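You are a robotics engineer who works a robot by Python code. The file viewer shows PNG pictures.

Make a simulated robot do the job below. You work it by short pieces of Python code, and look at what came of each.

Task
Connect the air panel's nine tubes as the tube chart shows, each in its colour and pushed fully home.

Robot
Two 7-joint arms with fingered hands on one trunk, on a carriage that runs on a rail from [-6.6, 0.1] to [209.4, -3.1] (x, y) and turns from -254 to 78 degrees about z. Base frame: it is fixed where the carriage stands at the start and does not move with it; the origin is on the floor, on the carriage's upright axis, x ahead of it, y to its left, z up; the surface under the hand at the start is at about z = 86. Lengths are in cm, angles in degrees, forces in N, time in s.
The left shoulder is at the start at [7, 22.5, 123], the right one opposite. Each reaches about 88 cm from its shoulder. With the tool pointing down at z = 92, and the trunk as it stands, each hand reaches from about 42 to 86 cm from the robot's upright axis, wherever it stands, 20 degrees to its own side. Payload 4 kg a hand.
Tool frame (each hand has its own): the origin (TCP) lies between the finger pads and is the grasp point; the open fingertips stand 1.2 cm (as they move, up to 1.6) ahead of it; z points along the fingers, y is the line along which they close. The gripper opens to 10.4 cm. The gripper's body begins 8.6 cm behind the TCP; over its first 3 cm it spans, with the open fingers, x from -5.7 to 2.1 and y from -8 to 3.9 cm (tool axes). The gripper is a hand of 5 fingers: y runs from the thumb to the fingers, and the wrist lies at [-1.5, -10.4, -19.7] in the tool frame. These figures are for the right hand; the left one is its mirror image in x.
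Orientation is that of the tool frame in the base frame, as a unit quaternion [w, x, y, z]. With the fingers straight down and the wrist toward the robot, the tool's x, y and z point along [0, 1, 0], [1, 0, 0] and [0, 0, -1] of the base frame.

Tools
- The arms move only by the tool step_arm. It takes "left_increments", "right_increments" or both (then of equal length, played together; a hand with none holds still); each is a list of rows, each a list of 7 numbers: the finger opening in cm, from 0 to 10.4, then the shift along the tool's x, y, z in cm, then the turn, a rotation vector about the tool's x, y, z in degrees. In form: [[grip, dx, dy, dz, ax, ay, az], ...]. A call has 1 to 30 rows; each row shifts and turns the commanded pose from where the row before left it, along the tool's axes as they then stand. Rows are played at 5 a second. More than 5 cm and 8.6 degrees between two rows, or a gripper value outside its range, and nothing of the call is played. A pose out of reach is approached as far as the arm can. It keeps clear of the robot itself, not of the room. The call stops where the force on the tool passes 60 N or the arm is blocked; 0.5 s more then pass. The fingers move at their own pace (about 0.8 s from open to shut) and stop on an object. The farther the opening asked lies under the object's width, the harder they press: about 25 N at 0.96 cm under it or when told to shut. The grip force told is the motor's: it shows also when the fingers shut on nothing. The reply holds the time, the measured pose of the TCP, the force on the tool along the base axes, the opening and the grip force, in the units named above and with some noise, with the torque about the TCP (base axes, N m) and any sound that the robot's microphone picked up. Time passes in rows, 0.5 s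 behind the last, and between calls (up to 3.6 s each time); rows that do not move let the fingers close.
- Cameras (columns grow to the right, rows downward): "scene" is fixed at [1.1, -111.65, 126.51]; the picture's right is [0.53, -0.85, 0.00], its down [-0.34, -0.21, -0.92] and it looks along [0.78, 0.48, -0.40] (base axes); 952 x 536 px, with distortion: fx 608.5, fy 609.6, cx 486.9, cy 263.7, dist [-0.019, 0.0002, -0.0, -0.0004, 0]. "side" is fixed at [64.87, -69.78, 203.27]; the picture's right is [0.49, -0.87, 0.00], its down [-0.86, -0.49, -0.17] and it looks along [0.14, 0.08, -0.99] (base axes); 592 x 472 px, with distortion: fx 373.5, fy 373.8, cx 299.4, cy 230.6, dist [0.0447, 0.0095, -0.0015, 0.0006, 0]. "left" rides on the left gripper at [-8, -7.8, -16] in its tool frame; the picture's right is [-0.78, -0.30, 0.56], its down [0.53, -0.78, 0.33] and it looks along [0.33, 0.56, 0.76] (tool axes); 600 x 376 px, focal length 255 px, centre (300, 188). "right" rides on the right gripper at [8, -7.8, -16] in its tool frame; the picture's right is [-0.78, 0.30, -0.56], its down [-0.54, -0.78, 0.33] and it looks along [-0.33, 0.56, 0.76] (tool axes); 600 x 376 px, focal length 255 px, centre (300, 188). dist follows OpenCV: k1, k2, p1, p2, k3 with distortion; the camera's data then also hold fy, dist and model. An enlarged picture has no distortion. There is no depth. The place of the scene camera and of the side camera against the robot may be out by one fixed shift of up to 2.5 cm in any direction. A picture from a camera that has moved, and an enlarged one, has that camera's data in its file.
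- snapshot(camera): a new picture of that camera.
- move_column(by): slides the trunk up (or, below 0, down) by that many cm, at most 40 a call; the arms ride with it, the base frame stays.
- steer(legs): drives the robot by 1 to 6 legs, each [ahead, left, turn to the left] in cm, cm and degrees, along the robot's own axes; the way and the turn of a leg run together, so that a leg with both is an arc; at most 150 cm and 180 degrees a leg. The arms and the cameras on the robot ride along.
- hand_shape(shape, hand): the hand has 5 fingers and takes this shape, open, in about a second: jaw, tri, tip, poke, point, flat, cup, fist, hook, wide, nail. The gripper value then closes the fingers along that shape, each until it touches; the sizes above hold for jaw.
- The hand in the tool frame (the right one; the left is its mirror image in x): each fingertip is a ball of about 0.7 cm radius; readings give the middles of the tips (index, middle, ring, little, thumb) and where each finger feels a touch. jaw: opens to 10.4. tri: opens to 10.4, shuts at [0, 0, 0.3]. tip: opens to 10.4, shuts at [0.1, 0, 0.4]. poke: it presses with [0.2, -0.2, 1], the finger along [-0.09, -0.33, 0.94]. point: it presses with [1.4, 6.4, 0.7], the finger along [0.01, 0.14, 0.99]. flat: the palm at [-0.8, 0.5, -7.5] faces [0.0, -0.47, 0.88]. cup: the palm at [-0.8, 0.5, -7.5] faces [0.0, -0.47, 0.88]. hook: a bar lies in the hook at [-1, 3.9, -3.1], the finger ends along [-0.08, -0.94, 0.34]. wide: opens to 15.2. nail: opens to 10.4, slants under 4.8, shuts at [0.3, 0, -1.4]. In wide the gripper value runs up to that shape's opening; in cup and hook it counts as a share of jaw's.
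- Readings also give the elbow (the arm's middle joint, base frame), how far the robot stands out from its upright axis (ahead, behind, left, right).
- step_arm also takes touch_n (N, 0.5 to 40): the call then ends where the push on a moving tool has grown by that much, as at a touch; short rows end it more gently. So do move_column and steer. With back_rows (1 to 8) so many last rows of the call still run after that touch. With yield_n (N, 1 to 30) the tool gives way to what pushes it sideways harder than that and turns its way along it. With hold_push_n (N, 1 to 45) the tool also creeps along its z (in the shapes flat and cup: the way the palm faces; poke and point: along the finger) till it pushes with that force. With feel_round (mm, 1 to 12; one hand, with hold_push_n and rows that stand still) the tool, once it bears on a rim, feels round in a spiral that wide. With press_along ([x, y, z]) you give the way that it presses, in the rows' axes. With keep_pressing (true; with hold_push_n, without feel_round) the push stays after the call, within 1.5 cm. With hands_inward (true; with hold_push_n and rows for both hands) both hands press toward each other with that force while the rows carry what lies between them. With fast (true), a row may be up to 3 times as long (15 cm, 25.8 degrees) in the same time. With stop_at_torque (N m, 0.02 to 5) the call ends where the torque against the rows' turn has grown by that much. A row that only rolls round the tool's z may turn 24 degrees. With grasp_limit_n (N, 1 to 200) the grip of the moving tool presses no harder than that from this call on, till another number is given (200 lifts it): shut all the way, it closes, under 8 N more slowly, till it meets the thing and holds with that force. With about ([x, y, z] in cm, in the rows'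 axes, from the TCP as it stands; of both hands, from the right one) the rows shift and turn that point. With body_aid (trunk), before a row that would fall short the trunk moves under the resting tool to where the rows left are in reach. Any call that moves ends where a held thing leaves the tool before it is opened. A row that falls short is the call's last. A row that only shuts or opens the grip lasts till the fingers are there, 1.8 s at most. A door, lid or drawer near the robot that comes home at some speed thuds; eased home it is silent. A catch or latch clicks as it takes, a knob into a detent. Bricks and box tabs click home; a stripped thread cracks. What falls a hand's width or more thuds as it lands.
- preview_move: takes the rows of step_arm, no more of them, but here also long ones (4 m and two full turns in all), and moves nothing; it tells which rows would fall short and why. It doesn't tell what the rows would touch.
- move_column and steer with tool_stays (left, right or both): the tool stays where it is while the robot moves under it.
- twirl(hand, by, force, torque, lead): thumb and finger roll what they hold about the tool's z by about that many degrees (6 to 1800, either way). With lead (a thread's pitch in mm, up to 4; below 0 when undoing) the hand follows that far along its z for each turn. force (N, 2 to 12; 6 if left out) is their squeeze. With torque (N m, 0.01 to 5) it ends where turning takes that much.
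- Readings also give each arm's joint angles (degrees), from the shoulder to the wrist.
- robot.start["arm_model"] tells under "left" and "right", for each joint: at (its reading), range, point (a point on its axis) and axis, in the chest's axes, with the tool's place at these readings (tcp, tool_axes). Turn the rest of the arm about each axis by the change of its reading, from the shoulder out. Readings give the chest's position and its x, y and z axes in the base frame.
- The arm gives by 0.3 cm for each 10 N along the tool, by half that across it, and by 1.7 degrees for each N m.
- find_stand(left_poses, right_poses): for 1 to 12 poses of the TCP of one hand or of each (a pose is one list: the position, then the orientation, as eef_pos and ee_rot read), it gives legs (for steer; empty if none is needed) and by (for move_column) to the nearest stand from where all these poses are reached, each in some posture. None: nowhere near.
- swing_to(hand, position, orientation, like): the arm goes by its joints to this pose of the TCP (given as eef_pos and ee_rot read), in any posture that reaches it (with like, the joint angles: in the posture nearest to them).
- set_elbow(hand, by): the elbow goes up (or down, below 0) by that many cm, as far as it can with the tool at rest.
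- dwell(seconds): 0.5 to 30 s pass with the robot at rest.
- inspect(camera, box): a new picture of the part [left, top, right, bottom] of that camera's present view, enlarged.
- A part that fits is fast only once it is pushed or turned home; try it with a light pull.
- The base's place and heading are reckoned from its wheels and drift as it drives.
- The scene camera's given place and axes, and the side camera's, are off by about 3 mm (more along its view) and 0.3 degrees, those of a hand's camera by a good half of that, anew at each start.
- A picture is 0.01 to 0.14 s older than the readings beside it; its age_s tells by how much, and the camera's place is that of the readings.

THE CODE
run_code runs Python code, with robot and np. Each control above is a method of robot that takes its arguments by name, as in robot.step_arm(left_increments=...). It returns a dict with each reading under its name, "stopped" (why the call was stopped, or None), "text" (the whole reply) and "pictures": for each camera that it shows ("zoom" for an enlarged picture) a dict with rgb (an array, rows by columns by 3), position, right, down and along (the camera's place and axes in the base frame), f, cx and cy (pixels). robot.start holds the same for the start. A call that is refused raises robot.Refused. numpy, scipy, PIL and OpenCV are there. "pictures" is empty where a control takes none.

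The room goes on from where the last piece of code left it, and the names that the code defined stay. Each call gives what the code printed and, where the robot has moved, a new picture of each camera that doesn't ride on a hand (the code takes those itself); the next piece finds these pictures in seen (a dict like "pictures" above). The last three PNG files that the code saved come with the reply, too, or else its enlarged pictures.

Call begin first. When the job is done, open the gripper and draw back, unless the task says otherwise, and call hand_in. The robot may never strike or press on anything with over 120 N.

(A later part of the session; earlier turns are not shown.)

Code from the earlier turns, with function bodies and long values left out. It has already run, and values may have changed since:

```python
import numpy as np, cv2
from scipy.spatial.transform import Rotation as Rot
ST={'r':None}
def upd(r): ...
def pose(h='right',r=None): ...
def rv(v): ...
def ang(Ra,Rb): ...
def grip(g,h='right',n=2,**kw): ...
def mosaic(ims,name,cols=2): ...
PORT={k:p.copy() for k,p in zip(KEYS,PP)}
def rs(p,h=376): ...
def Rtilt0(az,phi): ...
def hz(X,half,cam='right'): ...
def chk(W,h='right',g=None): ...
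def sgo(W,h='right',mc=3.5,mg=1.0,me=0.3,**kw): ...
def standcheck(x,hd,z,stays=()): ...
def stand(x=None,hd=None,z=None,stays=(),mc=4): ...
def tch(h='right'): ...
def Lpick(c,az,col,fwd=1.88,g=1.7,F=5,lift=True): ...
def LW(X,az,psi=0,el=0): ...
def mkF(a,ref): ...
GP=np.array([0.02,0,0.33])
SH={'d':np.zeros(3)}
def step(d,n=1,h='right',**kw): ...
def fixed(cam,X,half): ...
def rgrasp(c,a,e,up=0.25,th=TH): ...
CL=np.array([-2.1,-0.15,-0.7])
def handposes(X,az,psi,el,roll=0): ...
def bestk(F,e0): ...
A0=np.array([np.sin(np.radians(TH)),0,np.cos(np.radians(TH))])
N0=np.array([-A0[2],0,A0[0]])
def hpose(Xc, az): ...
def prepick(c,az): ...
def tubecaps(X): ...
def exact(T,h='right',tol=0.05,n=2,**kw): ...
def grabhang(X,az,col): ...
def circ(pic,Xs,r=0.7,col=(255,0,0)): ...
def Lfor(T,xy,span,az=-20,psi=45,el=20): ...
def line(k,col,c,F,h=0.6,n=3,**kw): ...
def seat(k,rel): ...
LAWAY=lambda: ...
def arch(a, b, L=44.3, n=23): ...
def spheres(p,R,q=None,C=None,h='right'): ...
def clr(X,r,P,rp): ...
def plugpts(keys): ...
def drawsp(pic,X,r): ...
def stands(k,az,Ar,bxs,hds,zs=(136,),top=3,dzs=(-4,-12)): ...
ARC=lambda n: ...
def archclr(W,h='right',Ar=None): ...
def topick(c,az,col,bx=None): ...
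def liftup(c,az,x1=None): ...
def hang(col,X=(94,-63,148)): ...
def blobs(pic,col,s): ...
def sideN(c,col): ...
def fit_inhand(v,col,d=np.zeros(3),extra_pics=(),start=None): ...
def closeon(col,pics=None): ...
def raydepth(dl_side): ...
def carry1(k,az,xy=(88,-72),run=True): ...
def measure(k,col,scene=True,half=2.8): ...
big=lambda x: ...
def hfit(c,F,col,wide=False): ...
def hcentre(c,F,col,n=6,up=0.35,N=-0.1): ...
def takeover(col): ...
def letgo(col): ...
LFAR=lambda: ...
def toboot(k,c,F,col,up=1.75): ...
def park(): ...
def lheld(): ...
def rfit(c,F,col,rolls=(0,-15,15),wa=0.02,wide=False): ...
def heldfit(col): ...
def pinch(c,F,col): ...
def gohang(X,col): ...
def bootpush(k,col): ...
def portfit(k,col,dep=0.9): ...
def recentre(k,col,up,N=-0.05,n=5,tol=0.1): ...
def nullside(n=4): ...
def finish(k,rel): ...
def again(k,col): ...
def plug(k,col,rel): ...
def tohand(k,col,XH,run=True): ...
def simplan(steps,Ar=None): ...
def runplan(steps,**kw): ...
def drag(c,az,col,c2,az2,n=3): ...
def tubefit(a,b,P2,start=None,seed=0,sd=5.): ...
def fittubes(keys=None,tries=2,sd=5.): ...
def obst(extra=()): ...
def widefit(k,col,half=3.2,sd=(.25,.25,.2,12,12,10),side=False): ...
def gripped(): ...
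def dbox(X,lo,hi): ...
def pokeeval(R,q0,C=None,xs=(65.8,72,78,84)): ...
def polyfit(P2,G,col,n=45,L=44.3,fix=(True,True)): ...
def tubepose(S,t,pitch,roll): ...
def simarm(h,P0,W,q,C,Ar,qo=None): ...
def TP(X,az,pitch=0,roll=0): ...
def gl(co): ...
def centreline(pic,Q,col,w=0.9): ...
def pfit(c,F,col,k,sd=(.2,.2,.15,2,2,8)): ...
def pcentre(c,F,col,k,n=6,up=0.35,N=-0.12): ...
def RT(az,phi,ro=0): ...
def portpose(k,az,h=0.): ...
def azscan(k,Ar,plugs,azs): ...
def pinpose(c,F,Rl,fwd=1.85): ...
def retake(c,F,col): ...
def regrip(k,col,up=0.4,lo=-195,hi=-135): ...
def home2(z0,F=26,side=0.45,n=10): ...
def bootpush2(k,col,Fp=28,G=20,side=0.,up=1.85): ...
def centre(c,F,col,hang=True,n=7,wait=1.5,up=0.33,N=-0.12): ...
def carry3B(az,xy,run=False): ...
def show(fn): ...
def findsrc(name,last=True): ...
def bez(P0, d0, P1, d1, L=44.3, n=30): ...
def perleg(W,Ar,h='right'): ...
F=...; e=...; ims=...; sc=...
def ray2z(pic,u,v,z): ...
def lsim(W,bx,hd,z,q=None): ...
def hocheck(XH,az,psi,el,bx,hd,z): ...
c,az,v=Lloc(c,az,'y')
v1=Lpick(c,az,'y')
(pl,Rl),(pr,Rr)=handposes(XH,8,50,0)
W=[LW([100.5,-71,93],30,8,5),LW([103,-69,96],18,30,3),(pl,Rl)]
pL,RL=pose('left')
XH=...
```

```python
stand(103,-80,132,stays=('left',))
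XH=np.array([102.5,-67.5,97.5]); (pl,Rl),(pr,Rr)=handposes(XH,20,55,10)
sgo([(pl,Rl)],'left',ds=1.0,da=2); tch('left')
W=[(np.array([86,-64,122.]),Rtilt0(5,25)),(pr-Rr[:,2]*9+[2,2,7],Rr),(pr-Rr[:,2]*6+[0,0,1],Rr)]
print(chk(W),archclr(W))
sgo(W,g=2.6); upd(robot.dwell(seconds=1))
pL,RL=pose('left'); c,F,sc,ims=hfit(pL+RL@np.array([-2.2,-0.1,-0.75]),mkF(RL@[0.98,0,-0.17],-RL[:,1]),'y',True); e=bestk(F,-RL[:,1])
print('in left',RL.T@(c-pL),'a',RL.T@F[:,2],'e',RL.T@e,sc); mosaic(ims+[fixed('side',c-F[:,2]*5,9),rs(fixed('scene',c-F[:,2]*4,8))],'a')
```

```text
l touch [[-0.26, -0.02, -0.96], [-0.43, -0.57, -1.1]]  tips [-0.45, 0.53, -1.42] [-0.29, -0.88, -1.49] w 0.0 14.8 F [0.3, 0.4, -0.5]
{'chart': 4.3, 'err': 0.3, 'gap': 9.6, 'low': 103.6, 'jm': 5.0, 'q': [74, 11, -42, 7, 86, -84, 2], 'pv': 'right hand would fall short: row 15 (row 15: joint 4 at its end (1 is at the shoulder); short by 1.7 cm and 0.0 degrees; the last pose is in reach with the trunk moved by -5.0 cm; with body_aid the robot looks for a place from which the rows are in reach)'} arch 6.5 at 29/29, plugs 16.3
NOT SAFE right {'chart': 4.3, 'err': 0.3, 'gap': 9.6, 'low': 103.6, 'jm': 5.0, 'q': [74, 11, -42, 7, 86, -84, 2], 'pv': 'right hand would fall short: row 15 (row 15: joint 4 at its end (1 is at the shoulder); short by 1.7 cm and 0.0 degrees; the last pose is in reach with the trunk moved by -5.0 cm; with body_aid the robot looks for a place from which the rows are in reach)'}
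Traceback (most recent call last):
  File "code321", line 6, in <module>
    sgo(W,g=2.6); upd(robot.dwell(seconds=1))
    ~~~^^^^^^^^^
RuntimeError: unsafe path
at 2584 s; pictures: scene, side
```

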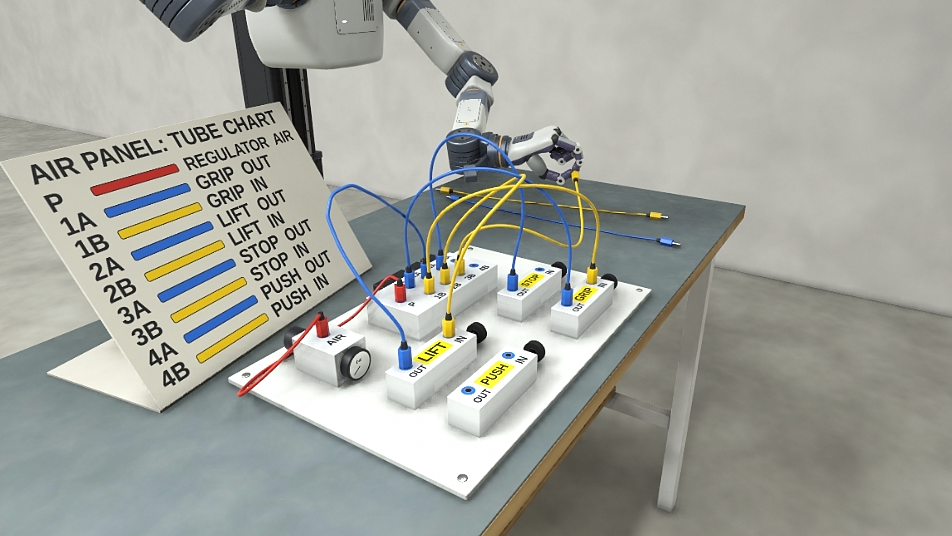

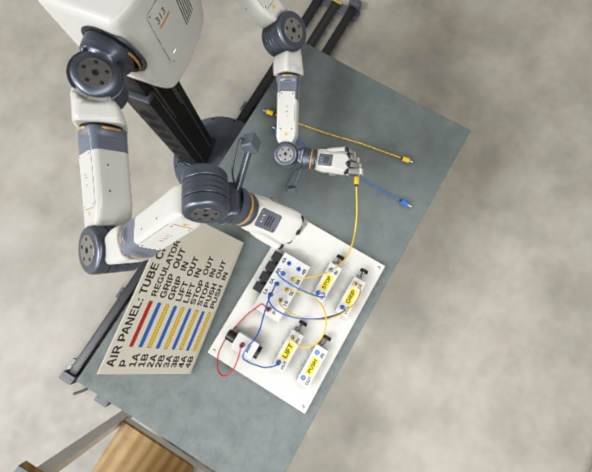

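```python
XH=np.array([102.5,-65,99.5]); (pl,Rl),(pr,Rr)=handposes(XH,19,52,10)
sgo([(pl,Rl)],'left',ds=1.0,da=2); tch('left')
W=[(np.array([88,-65,124.]),Rtilt0(5,25)),(pr-Rr[:,2]*7+[2,2,7],Rr),(pr-Rr[:,2]*5+[0.5,0.5,1],Rr)]
o=chk(W+[(pr,Rr)]); print(o,archclr(W))
sgo(W,g=2.6); upd(robot.dwell(seconds=1))
pL,RL=pose('left'); c,F,sc,ims=hfit(pL+RL@np.array([-2.2,-0.1,-0.75]),mkF(RL@[0.98,0,-0.17],-RL[:,1]),'y',True); e=bestk(F,-RL[:,1])
print('in left',RL.T@(c-pL),'a',RL.T@F[:,2],'e',RL.T@e,sc); mosaic(ims+[fixed('side',c-F[:,2]*5,9),rs(fixed('scene',c-F[:,2]*4,8))],'a')
```

```text
l touch [[-0.24, -0.01, -1.07], [-0.38, -0.48, -1.14]]  tips [-0.45, 0.53, -1.42] [-0.29, -0.88, -1.49] w 0.0 14.5 F [-0.3, 0.5, 0.0]
{'chart': 5.2, 'err': 0.0, 'gap': 5.2, 'low': 101.3, 'jm': 23.4, 'q': [56, 22, -42, 49, 86, -83, 27], 'pv': 'every row is in reach'} arch 5.7 at 27/27, plugs 18.8
in left [-2.15 -0.07 -0.46] a [ 0.98  0.01 -0.18] e [ 0.01 -1.    0.  ] [[0.62, 0.11, 0.49], [0.79, 0.31, 0.64]]
at 2590 s; pictures: scene, side, a.png
```

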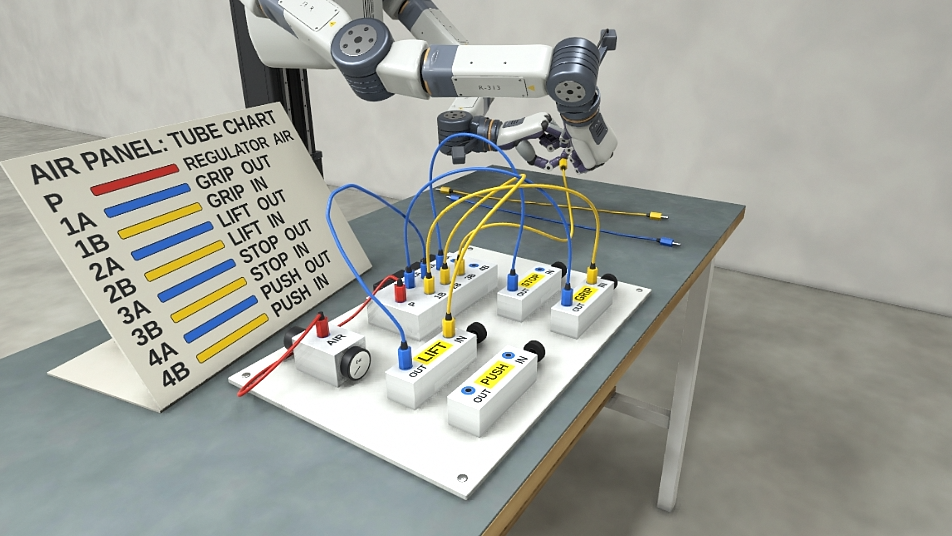

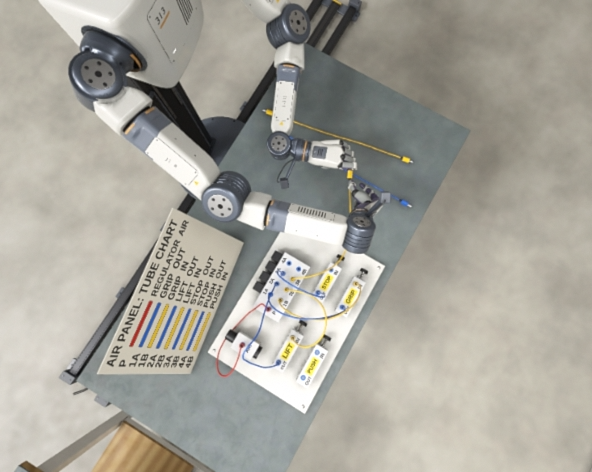

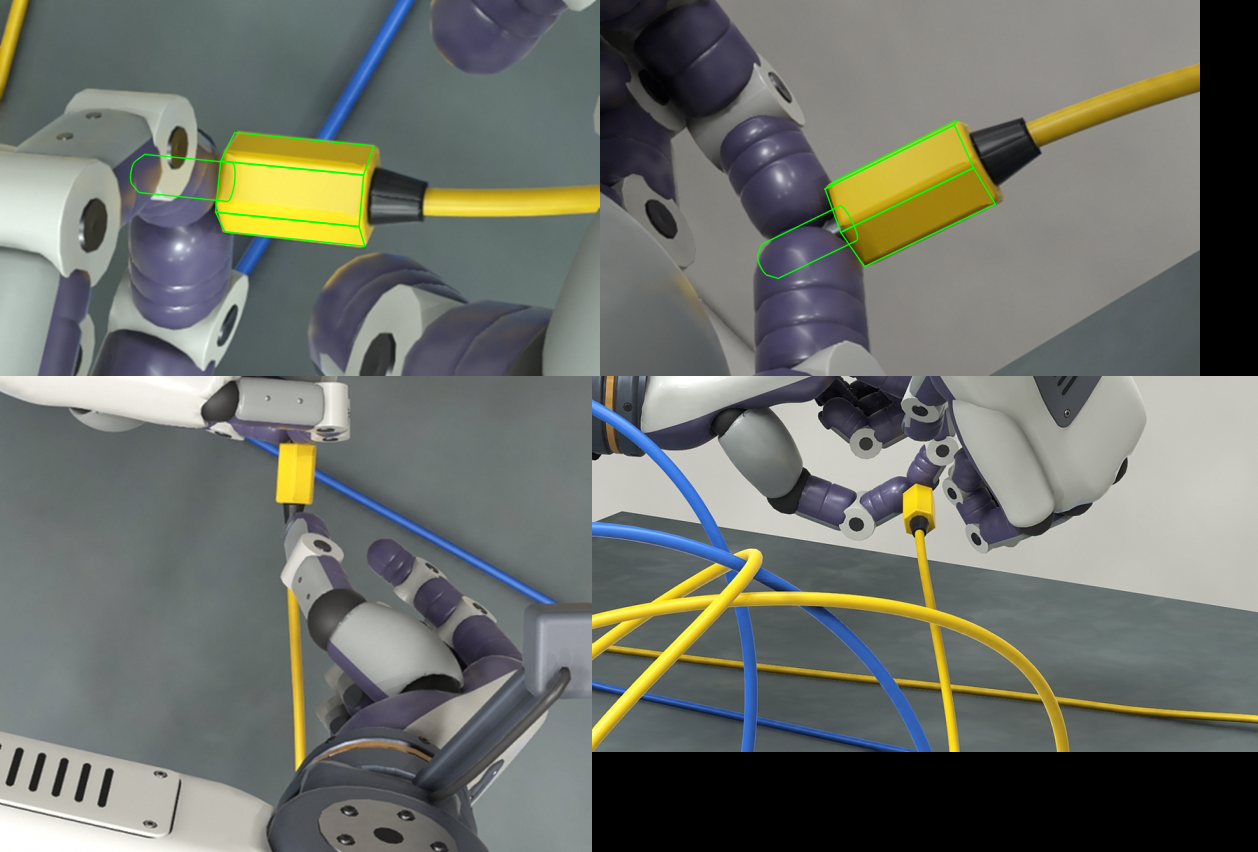

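```python
def hstate(c,F,col,wide=False):
    c,F,sc,ims=hfit(c,F,col,wide); pL,RL=pose('left'); p,R=pose(); e=bestk(F,R@N0); d=R.T@(c-p)-GP
    print('inL',(RL.T@(c-pL)).round(2),(RL.T@F[:,2]).round(2),'| along %.2f y %.2f N %.2f'%(d@A0,d[1],d@N0),'turn %.1f'%ang(R,rgrasp(c,F[:,2],e)[1]),sc,'Ltouch',bool(lheld()))
    return c,F,sc,ims
pr,Rr=rgrasp(c,F[:,2],e,up=0.35); print(chk([(pr-Rr[:,2]*2.4,Rr),(pr,Rr)]))
a0=F[:,2].copy()
for x in (2.4,1.2):
    sgo([(pr-Rr[:,2]*x,Rr)],ds=0.7,da=2); upd(robot.dwell(seconds=0.6)); c,F,sc,ims=hstate(c,F,'y')
    if F[:,2]@a0<np.cos(np.radians(6)) or min(sc[0][0],sc[1][0])<0.35: print('moved'); break
    pr,Rr=rgrasp(c,F[:,2],bestk(F,e),up=0.35)
mosaic(ims+[fixed('side',c-F[:,2]*3,6),rs(fixed('scene',c-F[:,2]*4,8))],'a')
```

```text
{'chart': 8.8, 'err': 0.0, 'gap': 5.8, 'low': 100.1, 'jm': 10.0, 'q': [60, 16, -38, 31, 89, -88, 9], 'pv': 'every row is in reach'}
inL [-2.15 -0.17 -0.67] [ 0.98  0.01 -0.18] | along 1.79 y -0.24 N 1.77 turn 1.4 [[0.73, None, 0.48], [0.69, 0.31, 0.54]] Ltouch True
inL [-2.02 -0.14 -0.63] [ 0.98  0.01 -0.19] | along 1.22 y 0.09 N 1.06 turn 0.6 [[0.64, None, 0.52], [0.69, 0.32, 0.36]] Ltouch True
at 2594 s; pictures: scene, side, a.png
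```

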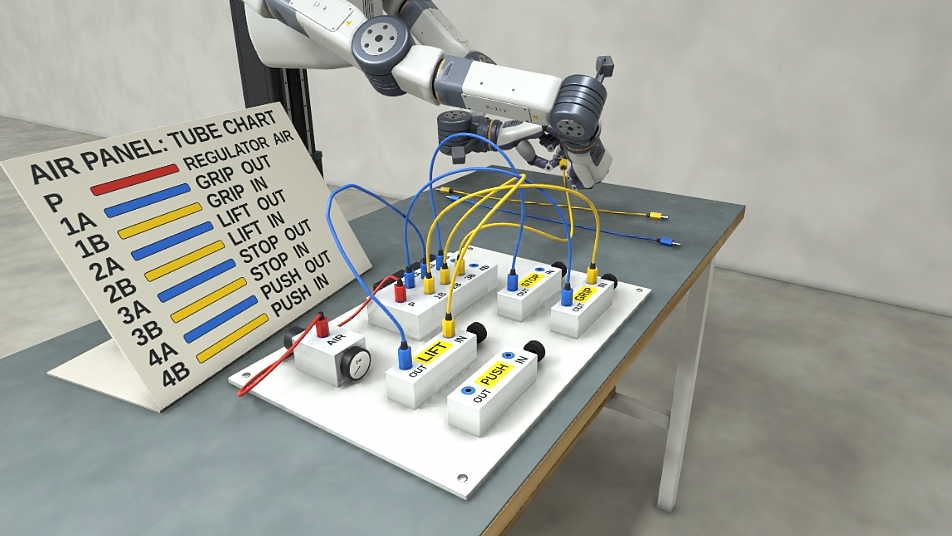

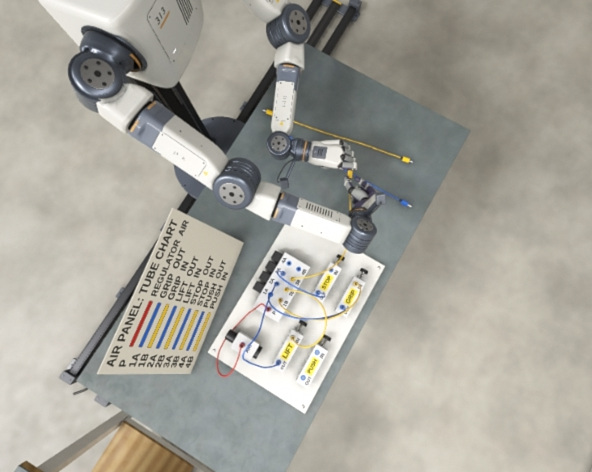

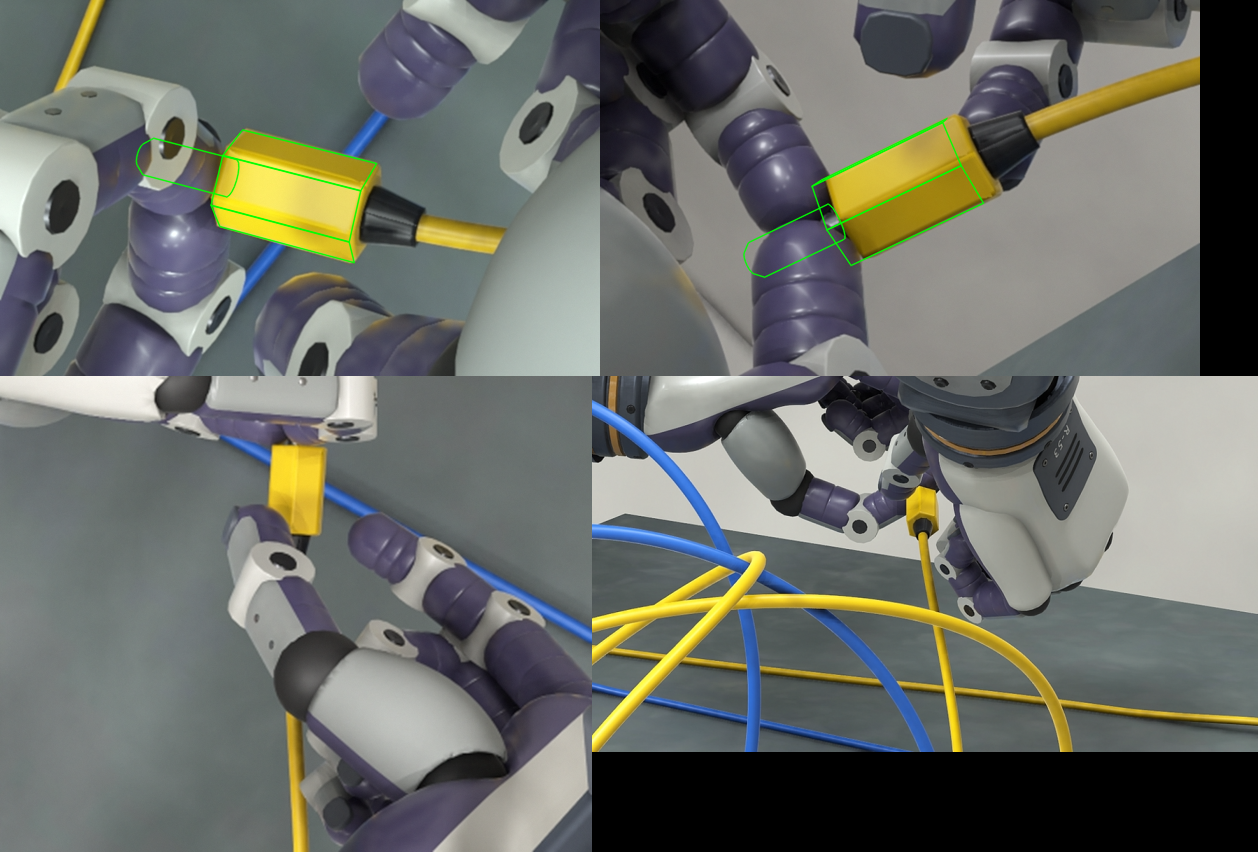

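```python
c,F,sc,ims=hstate(c,F,'y',True)
want=GP+A0*0.32+N0*(-0.05)+[0,0.03,0]
p,R=pose(); er=R.T@(c-p)-want; print(er)
step(R@er*0.9,n=5); upd(robot.dwell(seconds=0.6)); c,F,sc,ims=hstate(c,F,'y',True)
mosaic(ims+[fixed('side',c-F[:,2]*3,6),rs(fixed('scene',c-F[:,2]*4,8))],'a')
```

```text
inL [-2.02 -0.14 -0.63] [ 0.98  0.01 -0.19] | along 1.22 y 0.09 N 1.06 turn 0.7 [[0.63, None, 0.52], [0.68, 0.33, 0.35]] Ltouch True
[-0.02  0.06  1.42]
inL [-1.98 -0.13 -0.56] [ 0.98  0.03 -0.18] | along 0.50 y 0.04 N 0.10 turn 3.6 [[0.71, None, 0.54], [0.56, 0.3, 0.36]] Ltouch True
at 2596 s; pictures: scene, side, a.png
```

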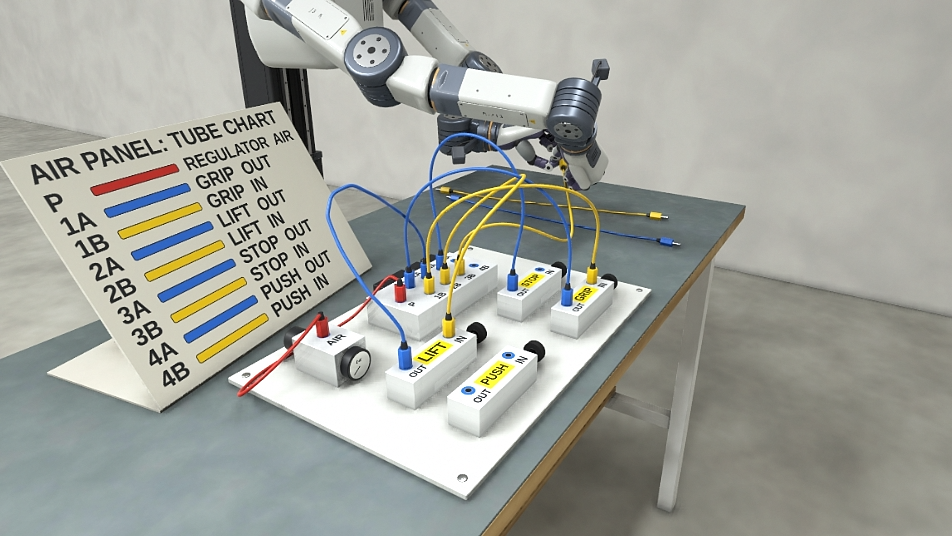

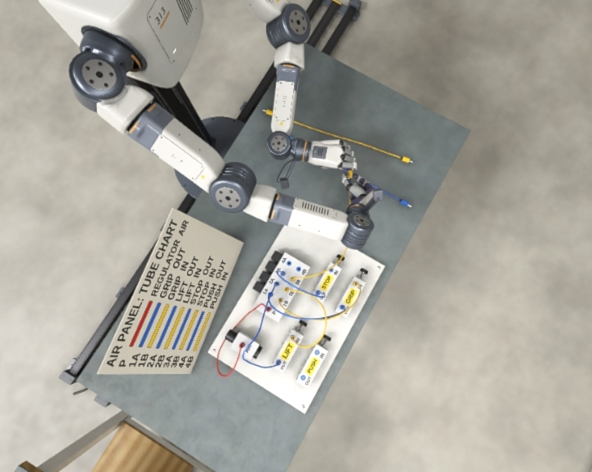

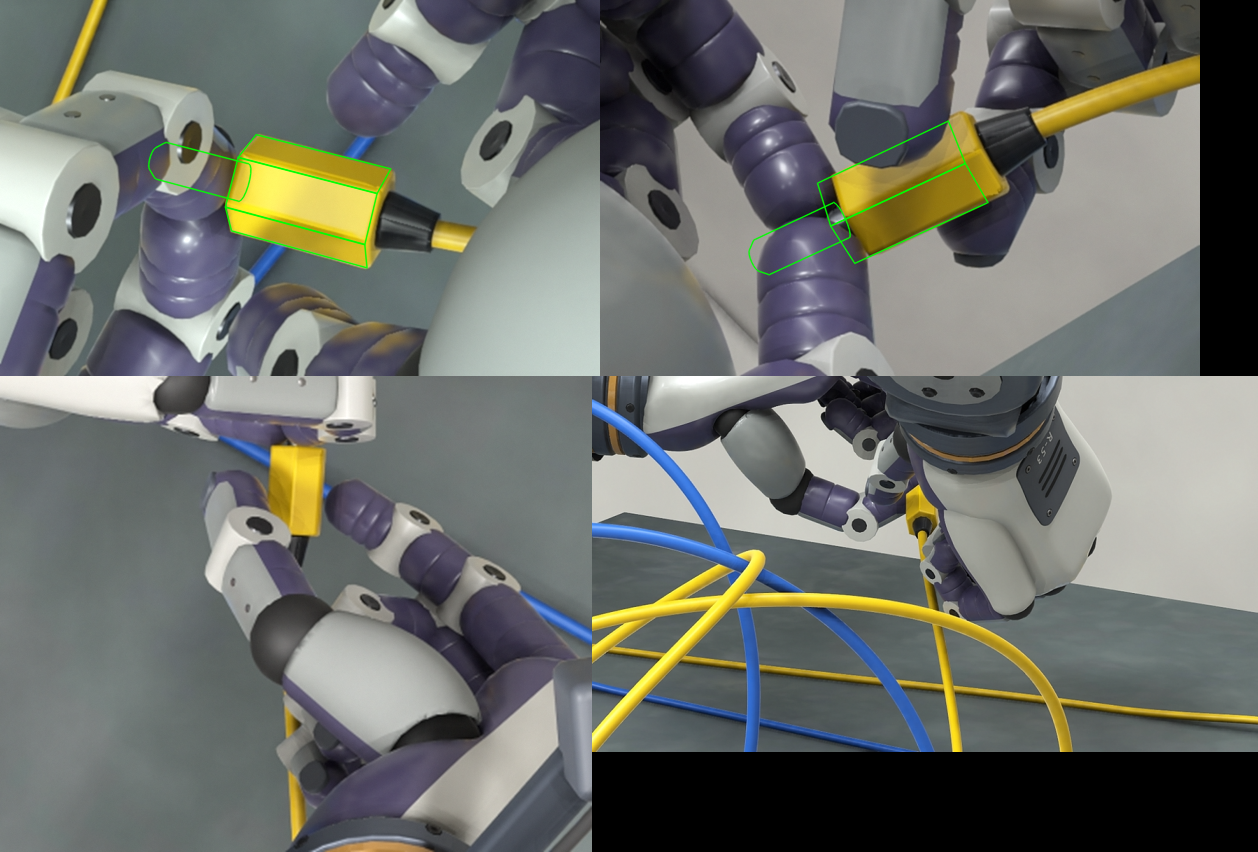

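```python
p,R=pose(); step(R@(N0*0.17+A0*0.05),n=3); upd(robot.dwell(seconds=0.5)); c,F,sc,ims=hstate(c,F,'y')
if min(sc[0][0],sc[1][0])>0.35 and lheld():
    closeon('y'); tch('left'); c,F,sc,ims=hstate(c,F,'y',True)
mosaic(ims+[fixed('side',c-F[:,2]*3,6)],'a')
```

```text
inL [-1.99 -0.14 -0.48] [ 0.98  0.04 -0.19] | along 0.39 y 0.19 N -0.20 turn 5.0 [[0.83, 0.04, 0.49], [0.57, 0.36, 0.39]] Ltouch True
   r touch [[0.08, 0.69, 0.44], [0.06, -0.63, 0.35]]  tips [0.05, 1.0, 0.37] [0.01, -1.05, 0.32] w 0.43 24.0 F [1.28, 0.29, -0.12]
   l touch [[-0.26, -0.04, -0.97], [-0.19, -0.48, -0.95]]  tips [-0.37, 0.34, -1.34] [-0.18, -0.9, -1.51] w 0.0 15.0 F [-0.99, -0.04, 1.58]
inL [-2.09 -0.14 -0.45] [ 0.99  0.03 -0.16] | along 0.26 y 0.14 N -0.23 turn 1.7 [[0.38, 0.29, 0.3], [0.75, 0.31, 0.66]] Ltouch True
at 2603 s; pictures: scene, side, a.png
```

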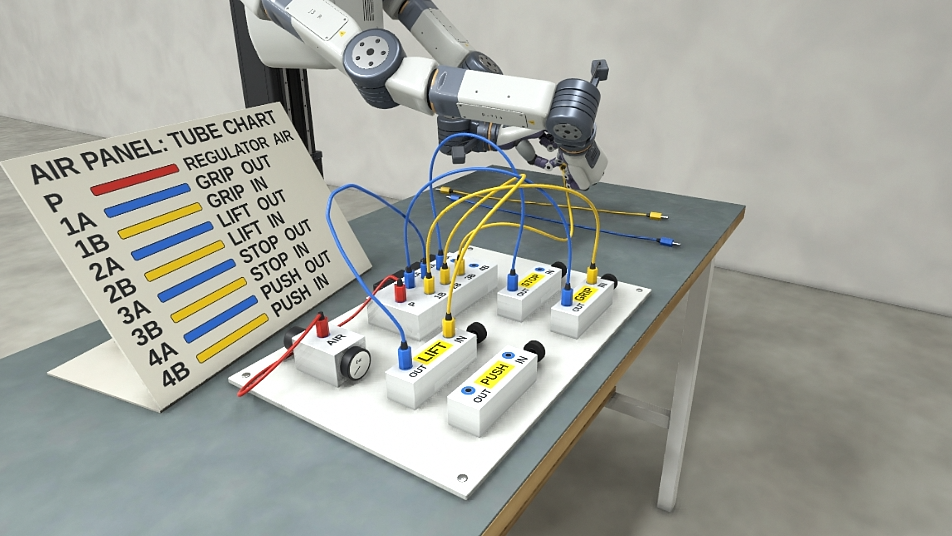

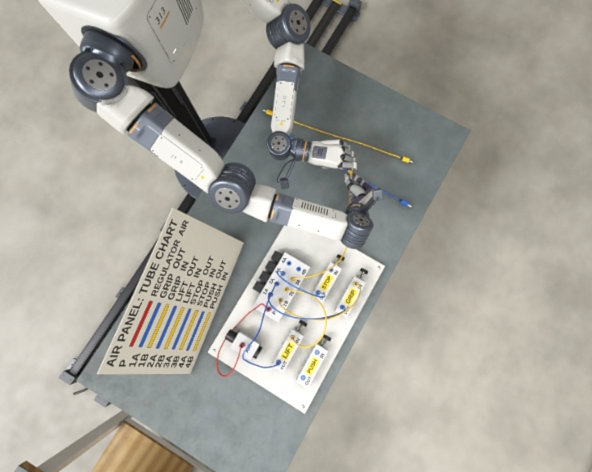

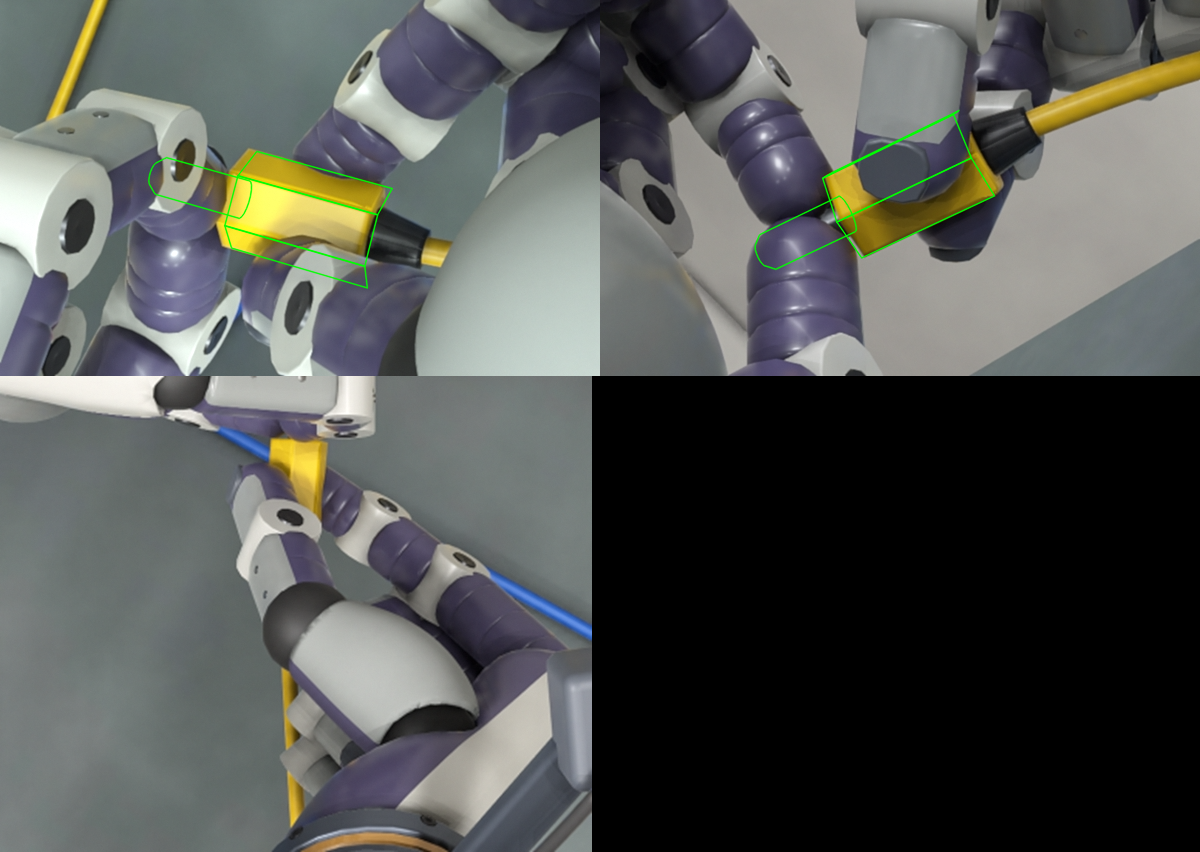

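```python
for i in range(2):
    upd(robot.dwell(seconds=1)); tch()
t=ST['r']['right_touch']
if gripped() and t[0][1]-t[4][1]>1.15 and abs(t[4][0])<0.25:
    ims=letgo('y'); mosaic(ims,'a'); upd(robot.dwell(seconds=1)); tch()
```

```text
r touch [[0.1, 0.65, 0.39], [-0.03, -0.59, 0.35]]  tips [0.05, 1.0, 0.37] [0.01, -1.05, 0.32] w 0.39 24.9 F [0.74, 0.09, -0.07]
   r touch [[0.16, 0.68, 0.43], [0.04, -0.59, 0.33]]  tips [0.05, 1.0, 0.37] [0.01, -1.05, 0.32] w 0.39 24.6 F [-0.05, -0.07, -0.05]
   r touch [[0.1, 0.59, 0.41], [-0.03, -0.7, 0.27]]  tips [0.05, 1.0, 0.37] [0.13, -1.06, 0.31] w 0.4 25.4 F [-0.07, 0.2, 0.03]
held [0.45 0.11 0.34] [0.78 0.02 0.62] [-0.62 -0.05  0.78] [[0.45, 0.33, 0.29], [0.79, 0.64, 0.66]]
   r touch [[0.15, 0.66, 0.34], [0.02, -0.67, 0.32]]  tips [0.05, 1.0, 0.37] [0.13, -1.06, 0.31] w 0.4 25.0 F [0.03, 0.24, 0.01]
at 2610 s; pictures: scene, side, a.png
```

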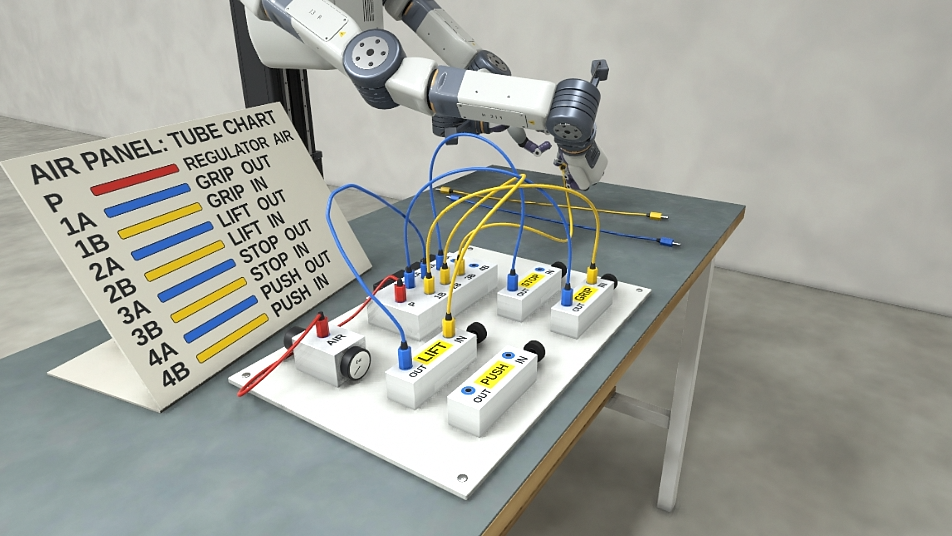

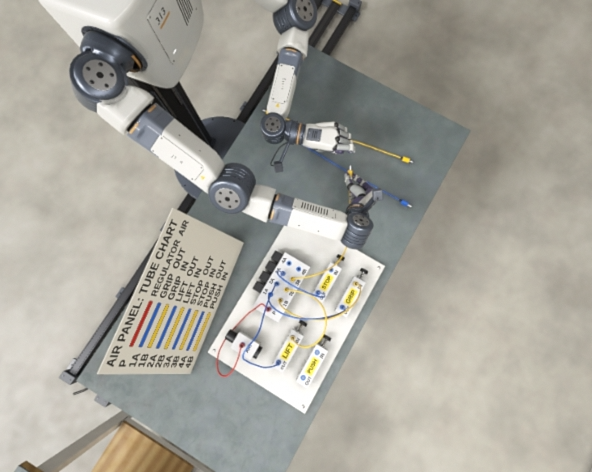

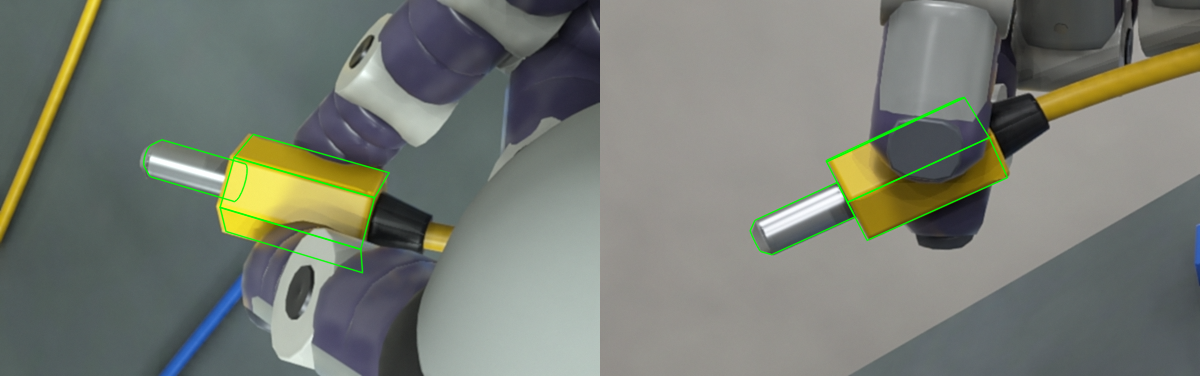

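```python
pL,RL=pose('left'); W=[(pL+[6,2,4],RL),(np.array([122,-55,114.]),LAWAY()[1]),LFAR()]; print(chk(W,'left')); sgo(W,'left'); tch()
p,R=pose(); print(p,R)
SH['d']=np.zeros(3)
from scipy.spatial.transform import Slerp
def mid(Ra,Rb,t): return Ra@rv(Rot.from_matrix(Ra.T@Rb).as_rotvec(degrees=True)*t)
PLN=[(np.array([99,-65,105.]),mid(R,Rtilt0(0,10),0.35)),('stand',103,-80,140),(np.array([94,-67,108.]),Rtilt0(0,10)),hpose([88,-69,103],-168),hpose([81,-72,98],-162),hpose(PORT['SI']+[0,0,4.6],-160)]
simplan(PLN)
```

```text
{'chart': 24.2, 'err': 0.0, 'gap': 9.2, 'low': 102.2, 'jm': 4.8, 'q': [73, 61, -73, 139, 16, -79, 79], 'pv': 'every row is in reach'}
   r touch [[0.11, 0.59, 0.38], [-0.03, -0.64, 0.35]]  tips [0.05, 1.0, 0.37] [0.13, -1.06, 0.31] w 0.4 25.0 F [0.6, -1.1, 0.1]
[101.93 -65.23  99.44] [[ 0.7   0.52  0.5 ]
 [-0.08 -0.63  0.77]
 [ 0.71 -0.58 -0.4 ]]
go    {'chart': 2.1, 'arch': 4.8, 'plugs': 19.7, 'gap': 33.0, 'q6': 83.0, 'jm': 27.4, 'err': -0.0} [54, 31, -39, 72, 77, -83, 34] el [ 70. -40. 116.]
stand {'chart': 2.1, 'arch': 8.6, 'plugs': 22.0, 'gap': 33.0, 'q6': 75.7, 'jm': 32.0, 'err': -0.0} [49, 29, -41, 66, 75, -76, 27] el [ 71. -38. 121.]
go    {'chart': 3.7, 'arch': 11.1, 'plugs': 22.2, 'gap': 27.3, 'q6': 70.6, 'jm': 40.9, 'err': -0.0} [44, 39, -47, 97, 33, -72, 56] el [ 66. -36. 121.]
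go    {'chart': 4.3, 'arch': 12.8, 'plugs': 18.1, 'gap': 26.1, 'q6': 74.6, 'jm': 22.5, 'err': -0.0} [56, 28, -78, 82, 2, -92, 36] el [ 73. -40. 123.]
go    {'chart': 6.4, 'arch': 7.9, 'plugs': 9.8, 'gap': 28.7, 'q6': 74.5, 'jm': 25.9, 'err': -0.0} [53, 35, -79, 77, 0, -75, 36] el [ 68. -38. 123.]
go    {'chart': 5.7, 'arch': 4.8, 'plugs': 5.9, 'gap': 33.0, 'q6': 63.8, 'jm': 43.9, 'err': -0.0} [51, 38, -80, 71, -1, -64, 37] el [ 67. -37. 123.]
at 2613 s; pictures: scene, side
```

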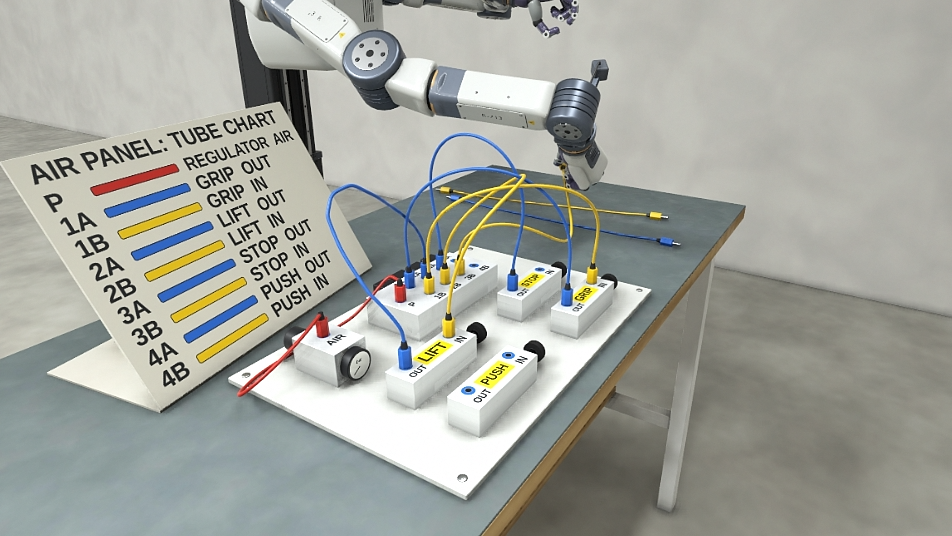

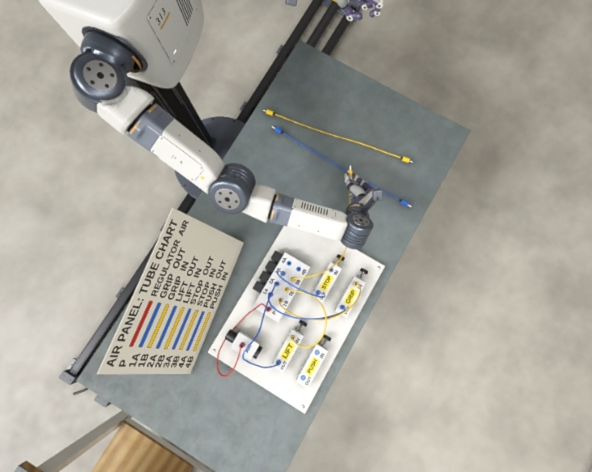

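```python
print(stand(103,-80,140)); tch(); p,R=pose()
PLN=[(np.array([99,-68,110.]),mid(R,Rtilt0(0,10),0.5)),(np.array([94,-70,110.]),Rtilt0(0,10)),hpose([88,-71,104],-168),hpose([81,-72,98],-162),hpose(PORT['SI']+[0,0,4.6],-160)]
simplan(PLN)
```

```text
{'chart': np.float64(8.8), 'err': 0, 'gap': np.float64(32.1), 'low': np.float64(99.5)}
   r touch [[0.09, 0.66, 0.44], [0.03, -0.74, 0.37]]  tips [0.05, 1.0, 0.37] [0.13, -1.06, 0.31] w 0.4 25.1 F [-1.4, 0.4, -0.1]
go    {'chart': 8.9, 'arch': 10.1, 'plugs': 23.8, 'gap': 33.0, 'q6': 74.8, 'jm': 28.9, 'err': -0.0} [55, 31, -46, 71, 71, -75, 35] el [ 71. -40. 124.]
go    {'chart': 7.0, 'arch': 13.5, 'plugs': 24.7, 'gap': 28.8, 'q6': 70.3, 'jm': 41.6, 'err': -0.0} [51, 39, -51, 91, 38, -70, 55] el [ 66. -38. 124.]
go    {'chart': 7.5, 'arch': 13.1, 'plugs': 17.6, 'gap': 26.9, 'q6': 72.6, 'jm': 25.0, 'err': -0.0} [60, 27, -81, 79, 6, -90, 37] el [ 73. -41. 125.]
go    {'chart': 7.7, 'arch': 7.9, 'plugs': 9.8, 'gap': 29.1, 'q6': 74.2, 'jm': 27.9, 'err': -0.0} [55, 36, -84, 77, 3, -74, 39] el [ 68. -39. 124.]
go    {'chart': 6.9, 'arch': 4.8, 'plugs': 5.9, 'gap': 33.0, 'q6': 63.6, 'jm': 44.2, 'err': -0.0} [54, 38, -85, 71, 1, -64, 40] el [ 67. -38. 124.]
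at 2615 s; pictures: scene, side
```

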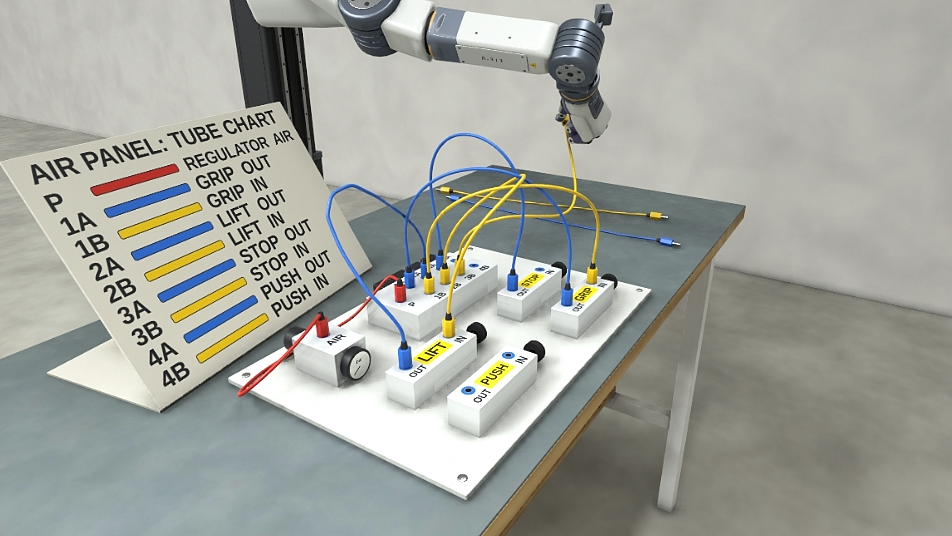

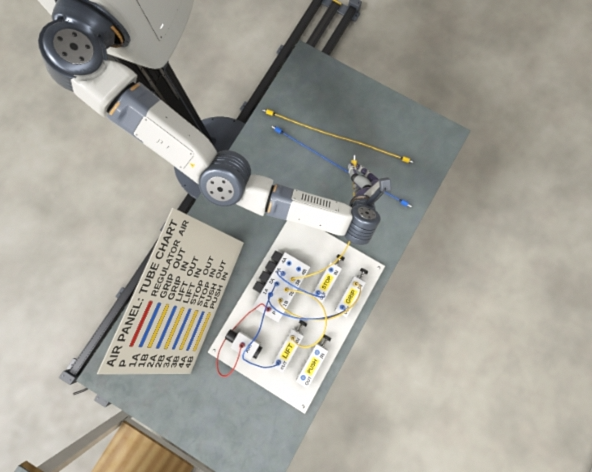

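```python
runplan(PLN[:2]); tch(); a1=rs(fixed('scene',[80,-69,104],16))
runplan(PLN[2:3]); tch(); a2=rs(fixed('scene',[80,-69,104],16)); mosaic([a1,a2],'a')
```

```text
miss 0.33 0.2
   r touch [[0.06, 0.58, 0.39], [-0.01, -0.66, 0.29]]  tips [0.05, 1.0, 0.37] [0.13, -1.06, 0.31] w 0.4 25.4 F [-0.3, 0.4, -0.2]
   r touch [[0.13, 0.61, 0.4], [0.04, -0.67, 0.32]]  tips [0.05, 1.0, 0.37] [0.13, -1.06, 0.31] w 0.4 24.9 F [0.1, -0.1, -0.7]
at 2623 s; pictures: scene, side, a.png
```

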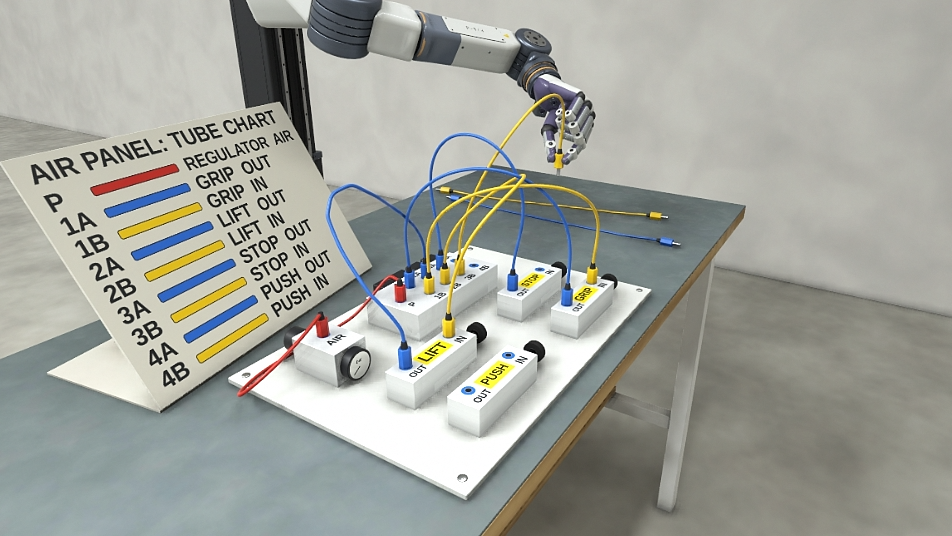

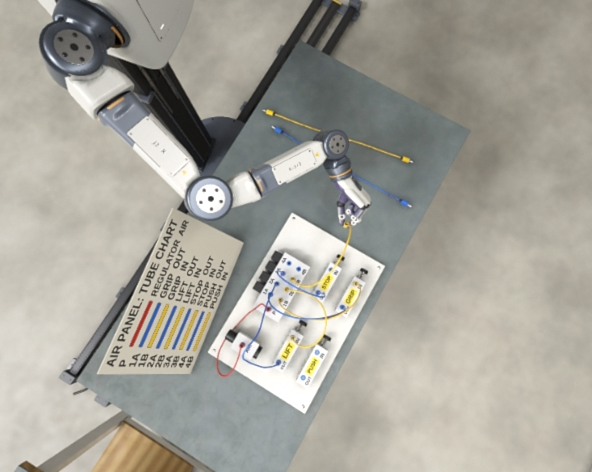

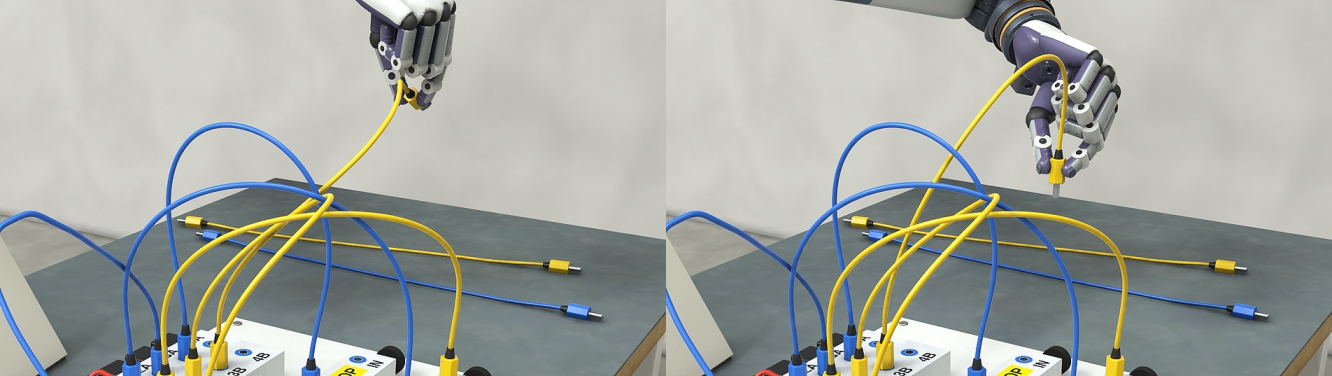

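```python
runplan(PLN[3:],touch_n=5); tch(); upd(robot.dwell(seconds=1))
rel,c,F,ims=widefit('SI','y',sd=(.2,.2,.15,6,6,6))
rel,c,F,ims=line('SI','y',c,F); tch()
```

```text
r touch [[0.1, 0.6, 0.41], [0.04, -0.74, 0.28]]  tips [0.12, 0.92, 0.37] [0.04, -1.19, 0.25] w 0.45 25.2 F [0.7, 0.2, 0.0]
SI tip-port [-0.38  0.5   2.33] axis [-0.02  0.03 -1.  ] in-hand [0.12 0.1  0.5 ] [ 0.78 -0.02  0.63] [-0.63 -0.08  0.77] [[0.41, 0.67, 0.45], [0.54, 0.49, 0.46]] ['SI']
SI tip-port [ 0.08 -0.07  0.57] axis [ 0.01  0.01 -1.  ] rings ['SI'] d [0.01 0.38 0.12] t -0.32 lat -0.04 margin 14.9 in-hand [0.32 0.14 0.59] [ 0.78 -0.03  0.62] [[0.42, 0.68, 0.58]]
   r touch [[0.12, 0.61, 0.45], [0.04, -0.73, 0.39]]  tips [0.08, 0.95, 0.37] [-0.02, -1.17, 0.21] w 0.48 24.5 F [0.04, -0.22, -0.11]
at 2635 s; pictures: scene, side, 3408_zoom.png, 3412_zoom.png, 3413_zoom.png
```

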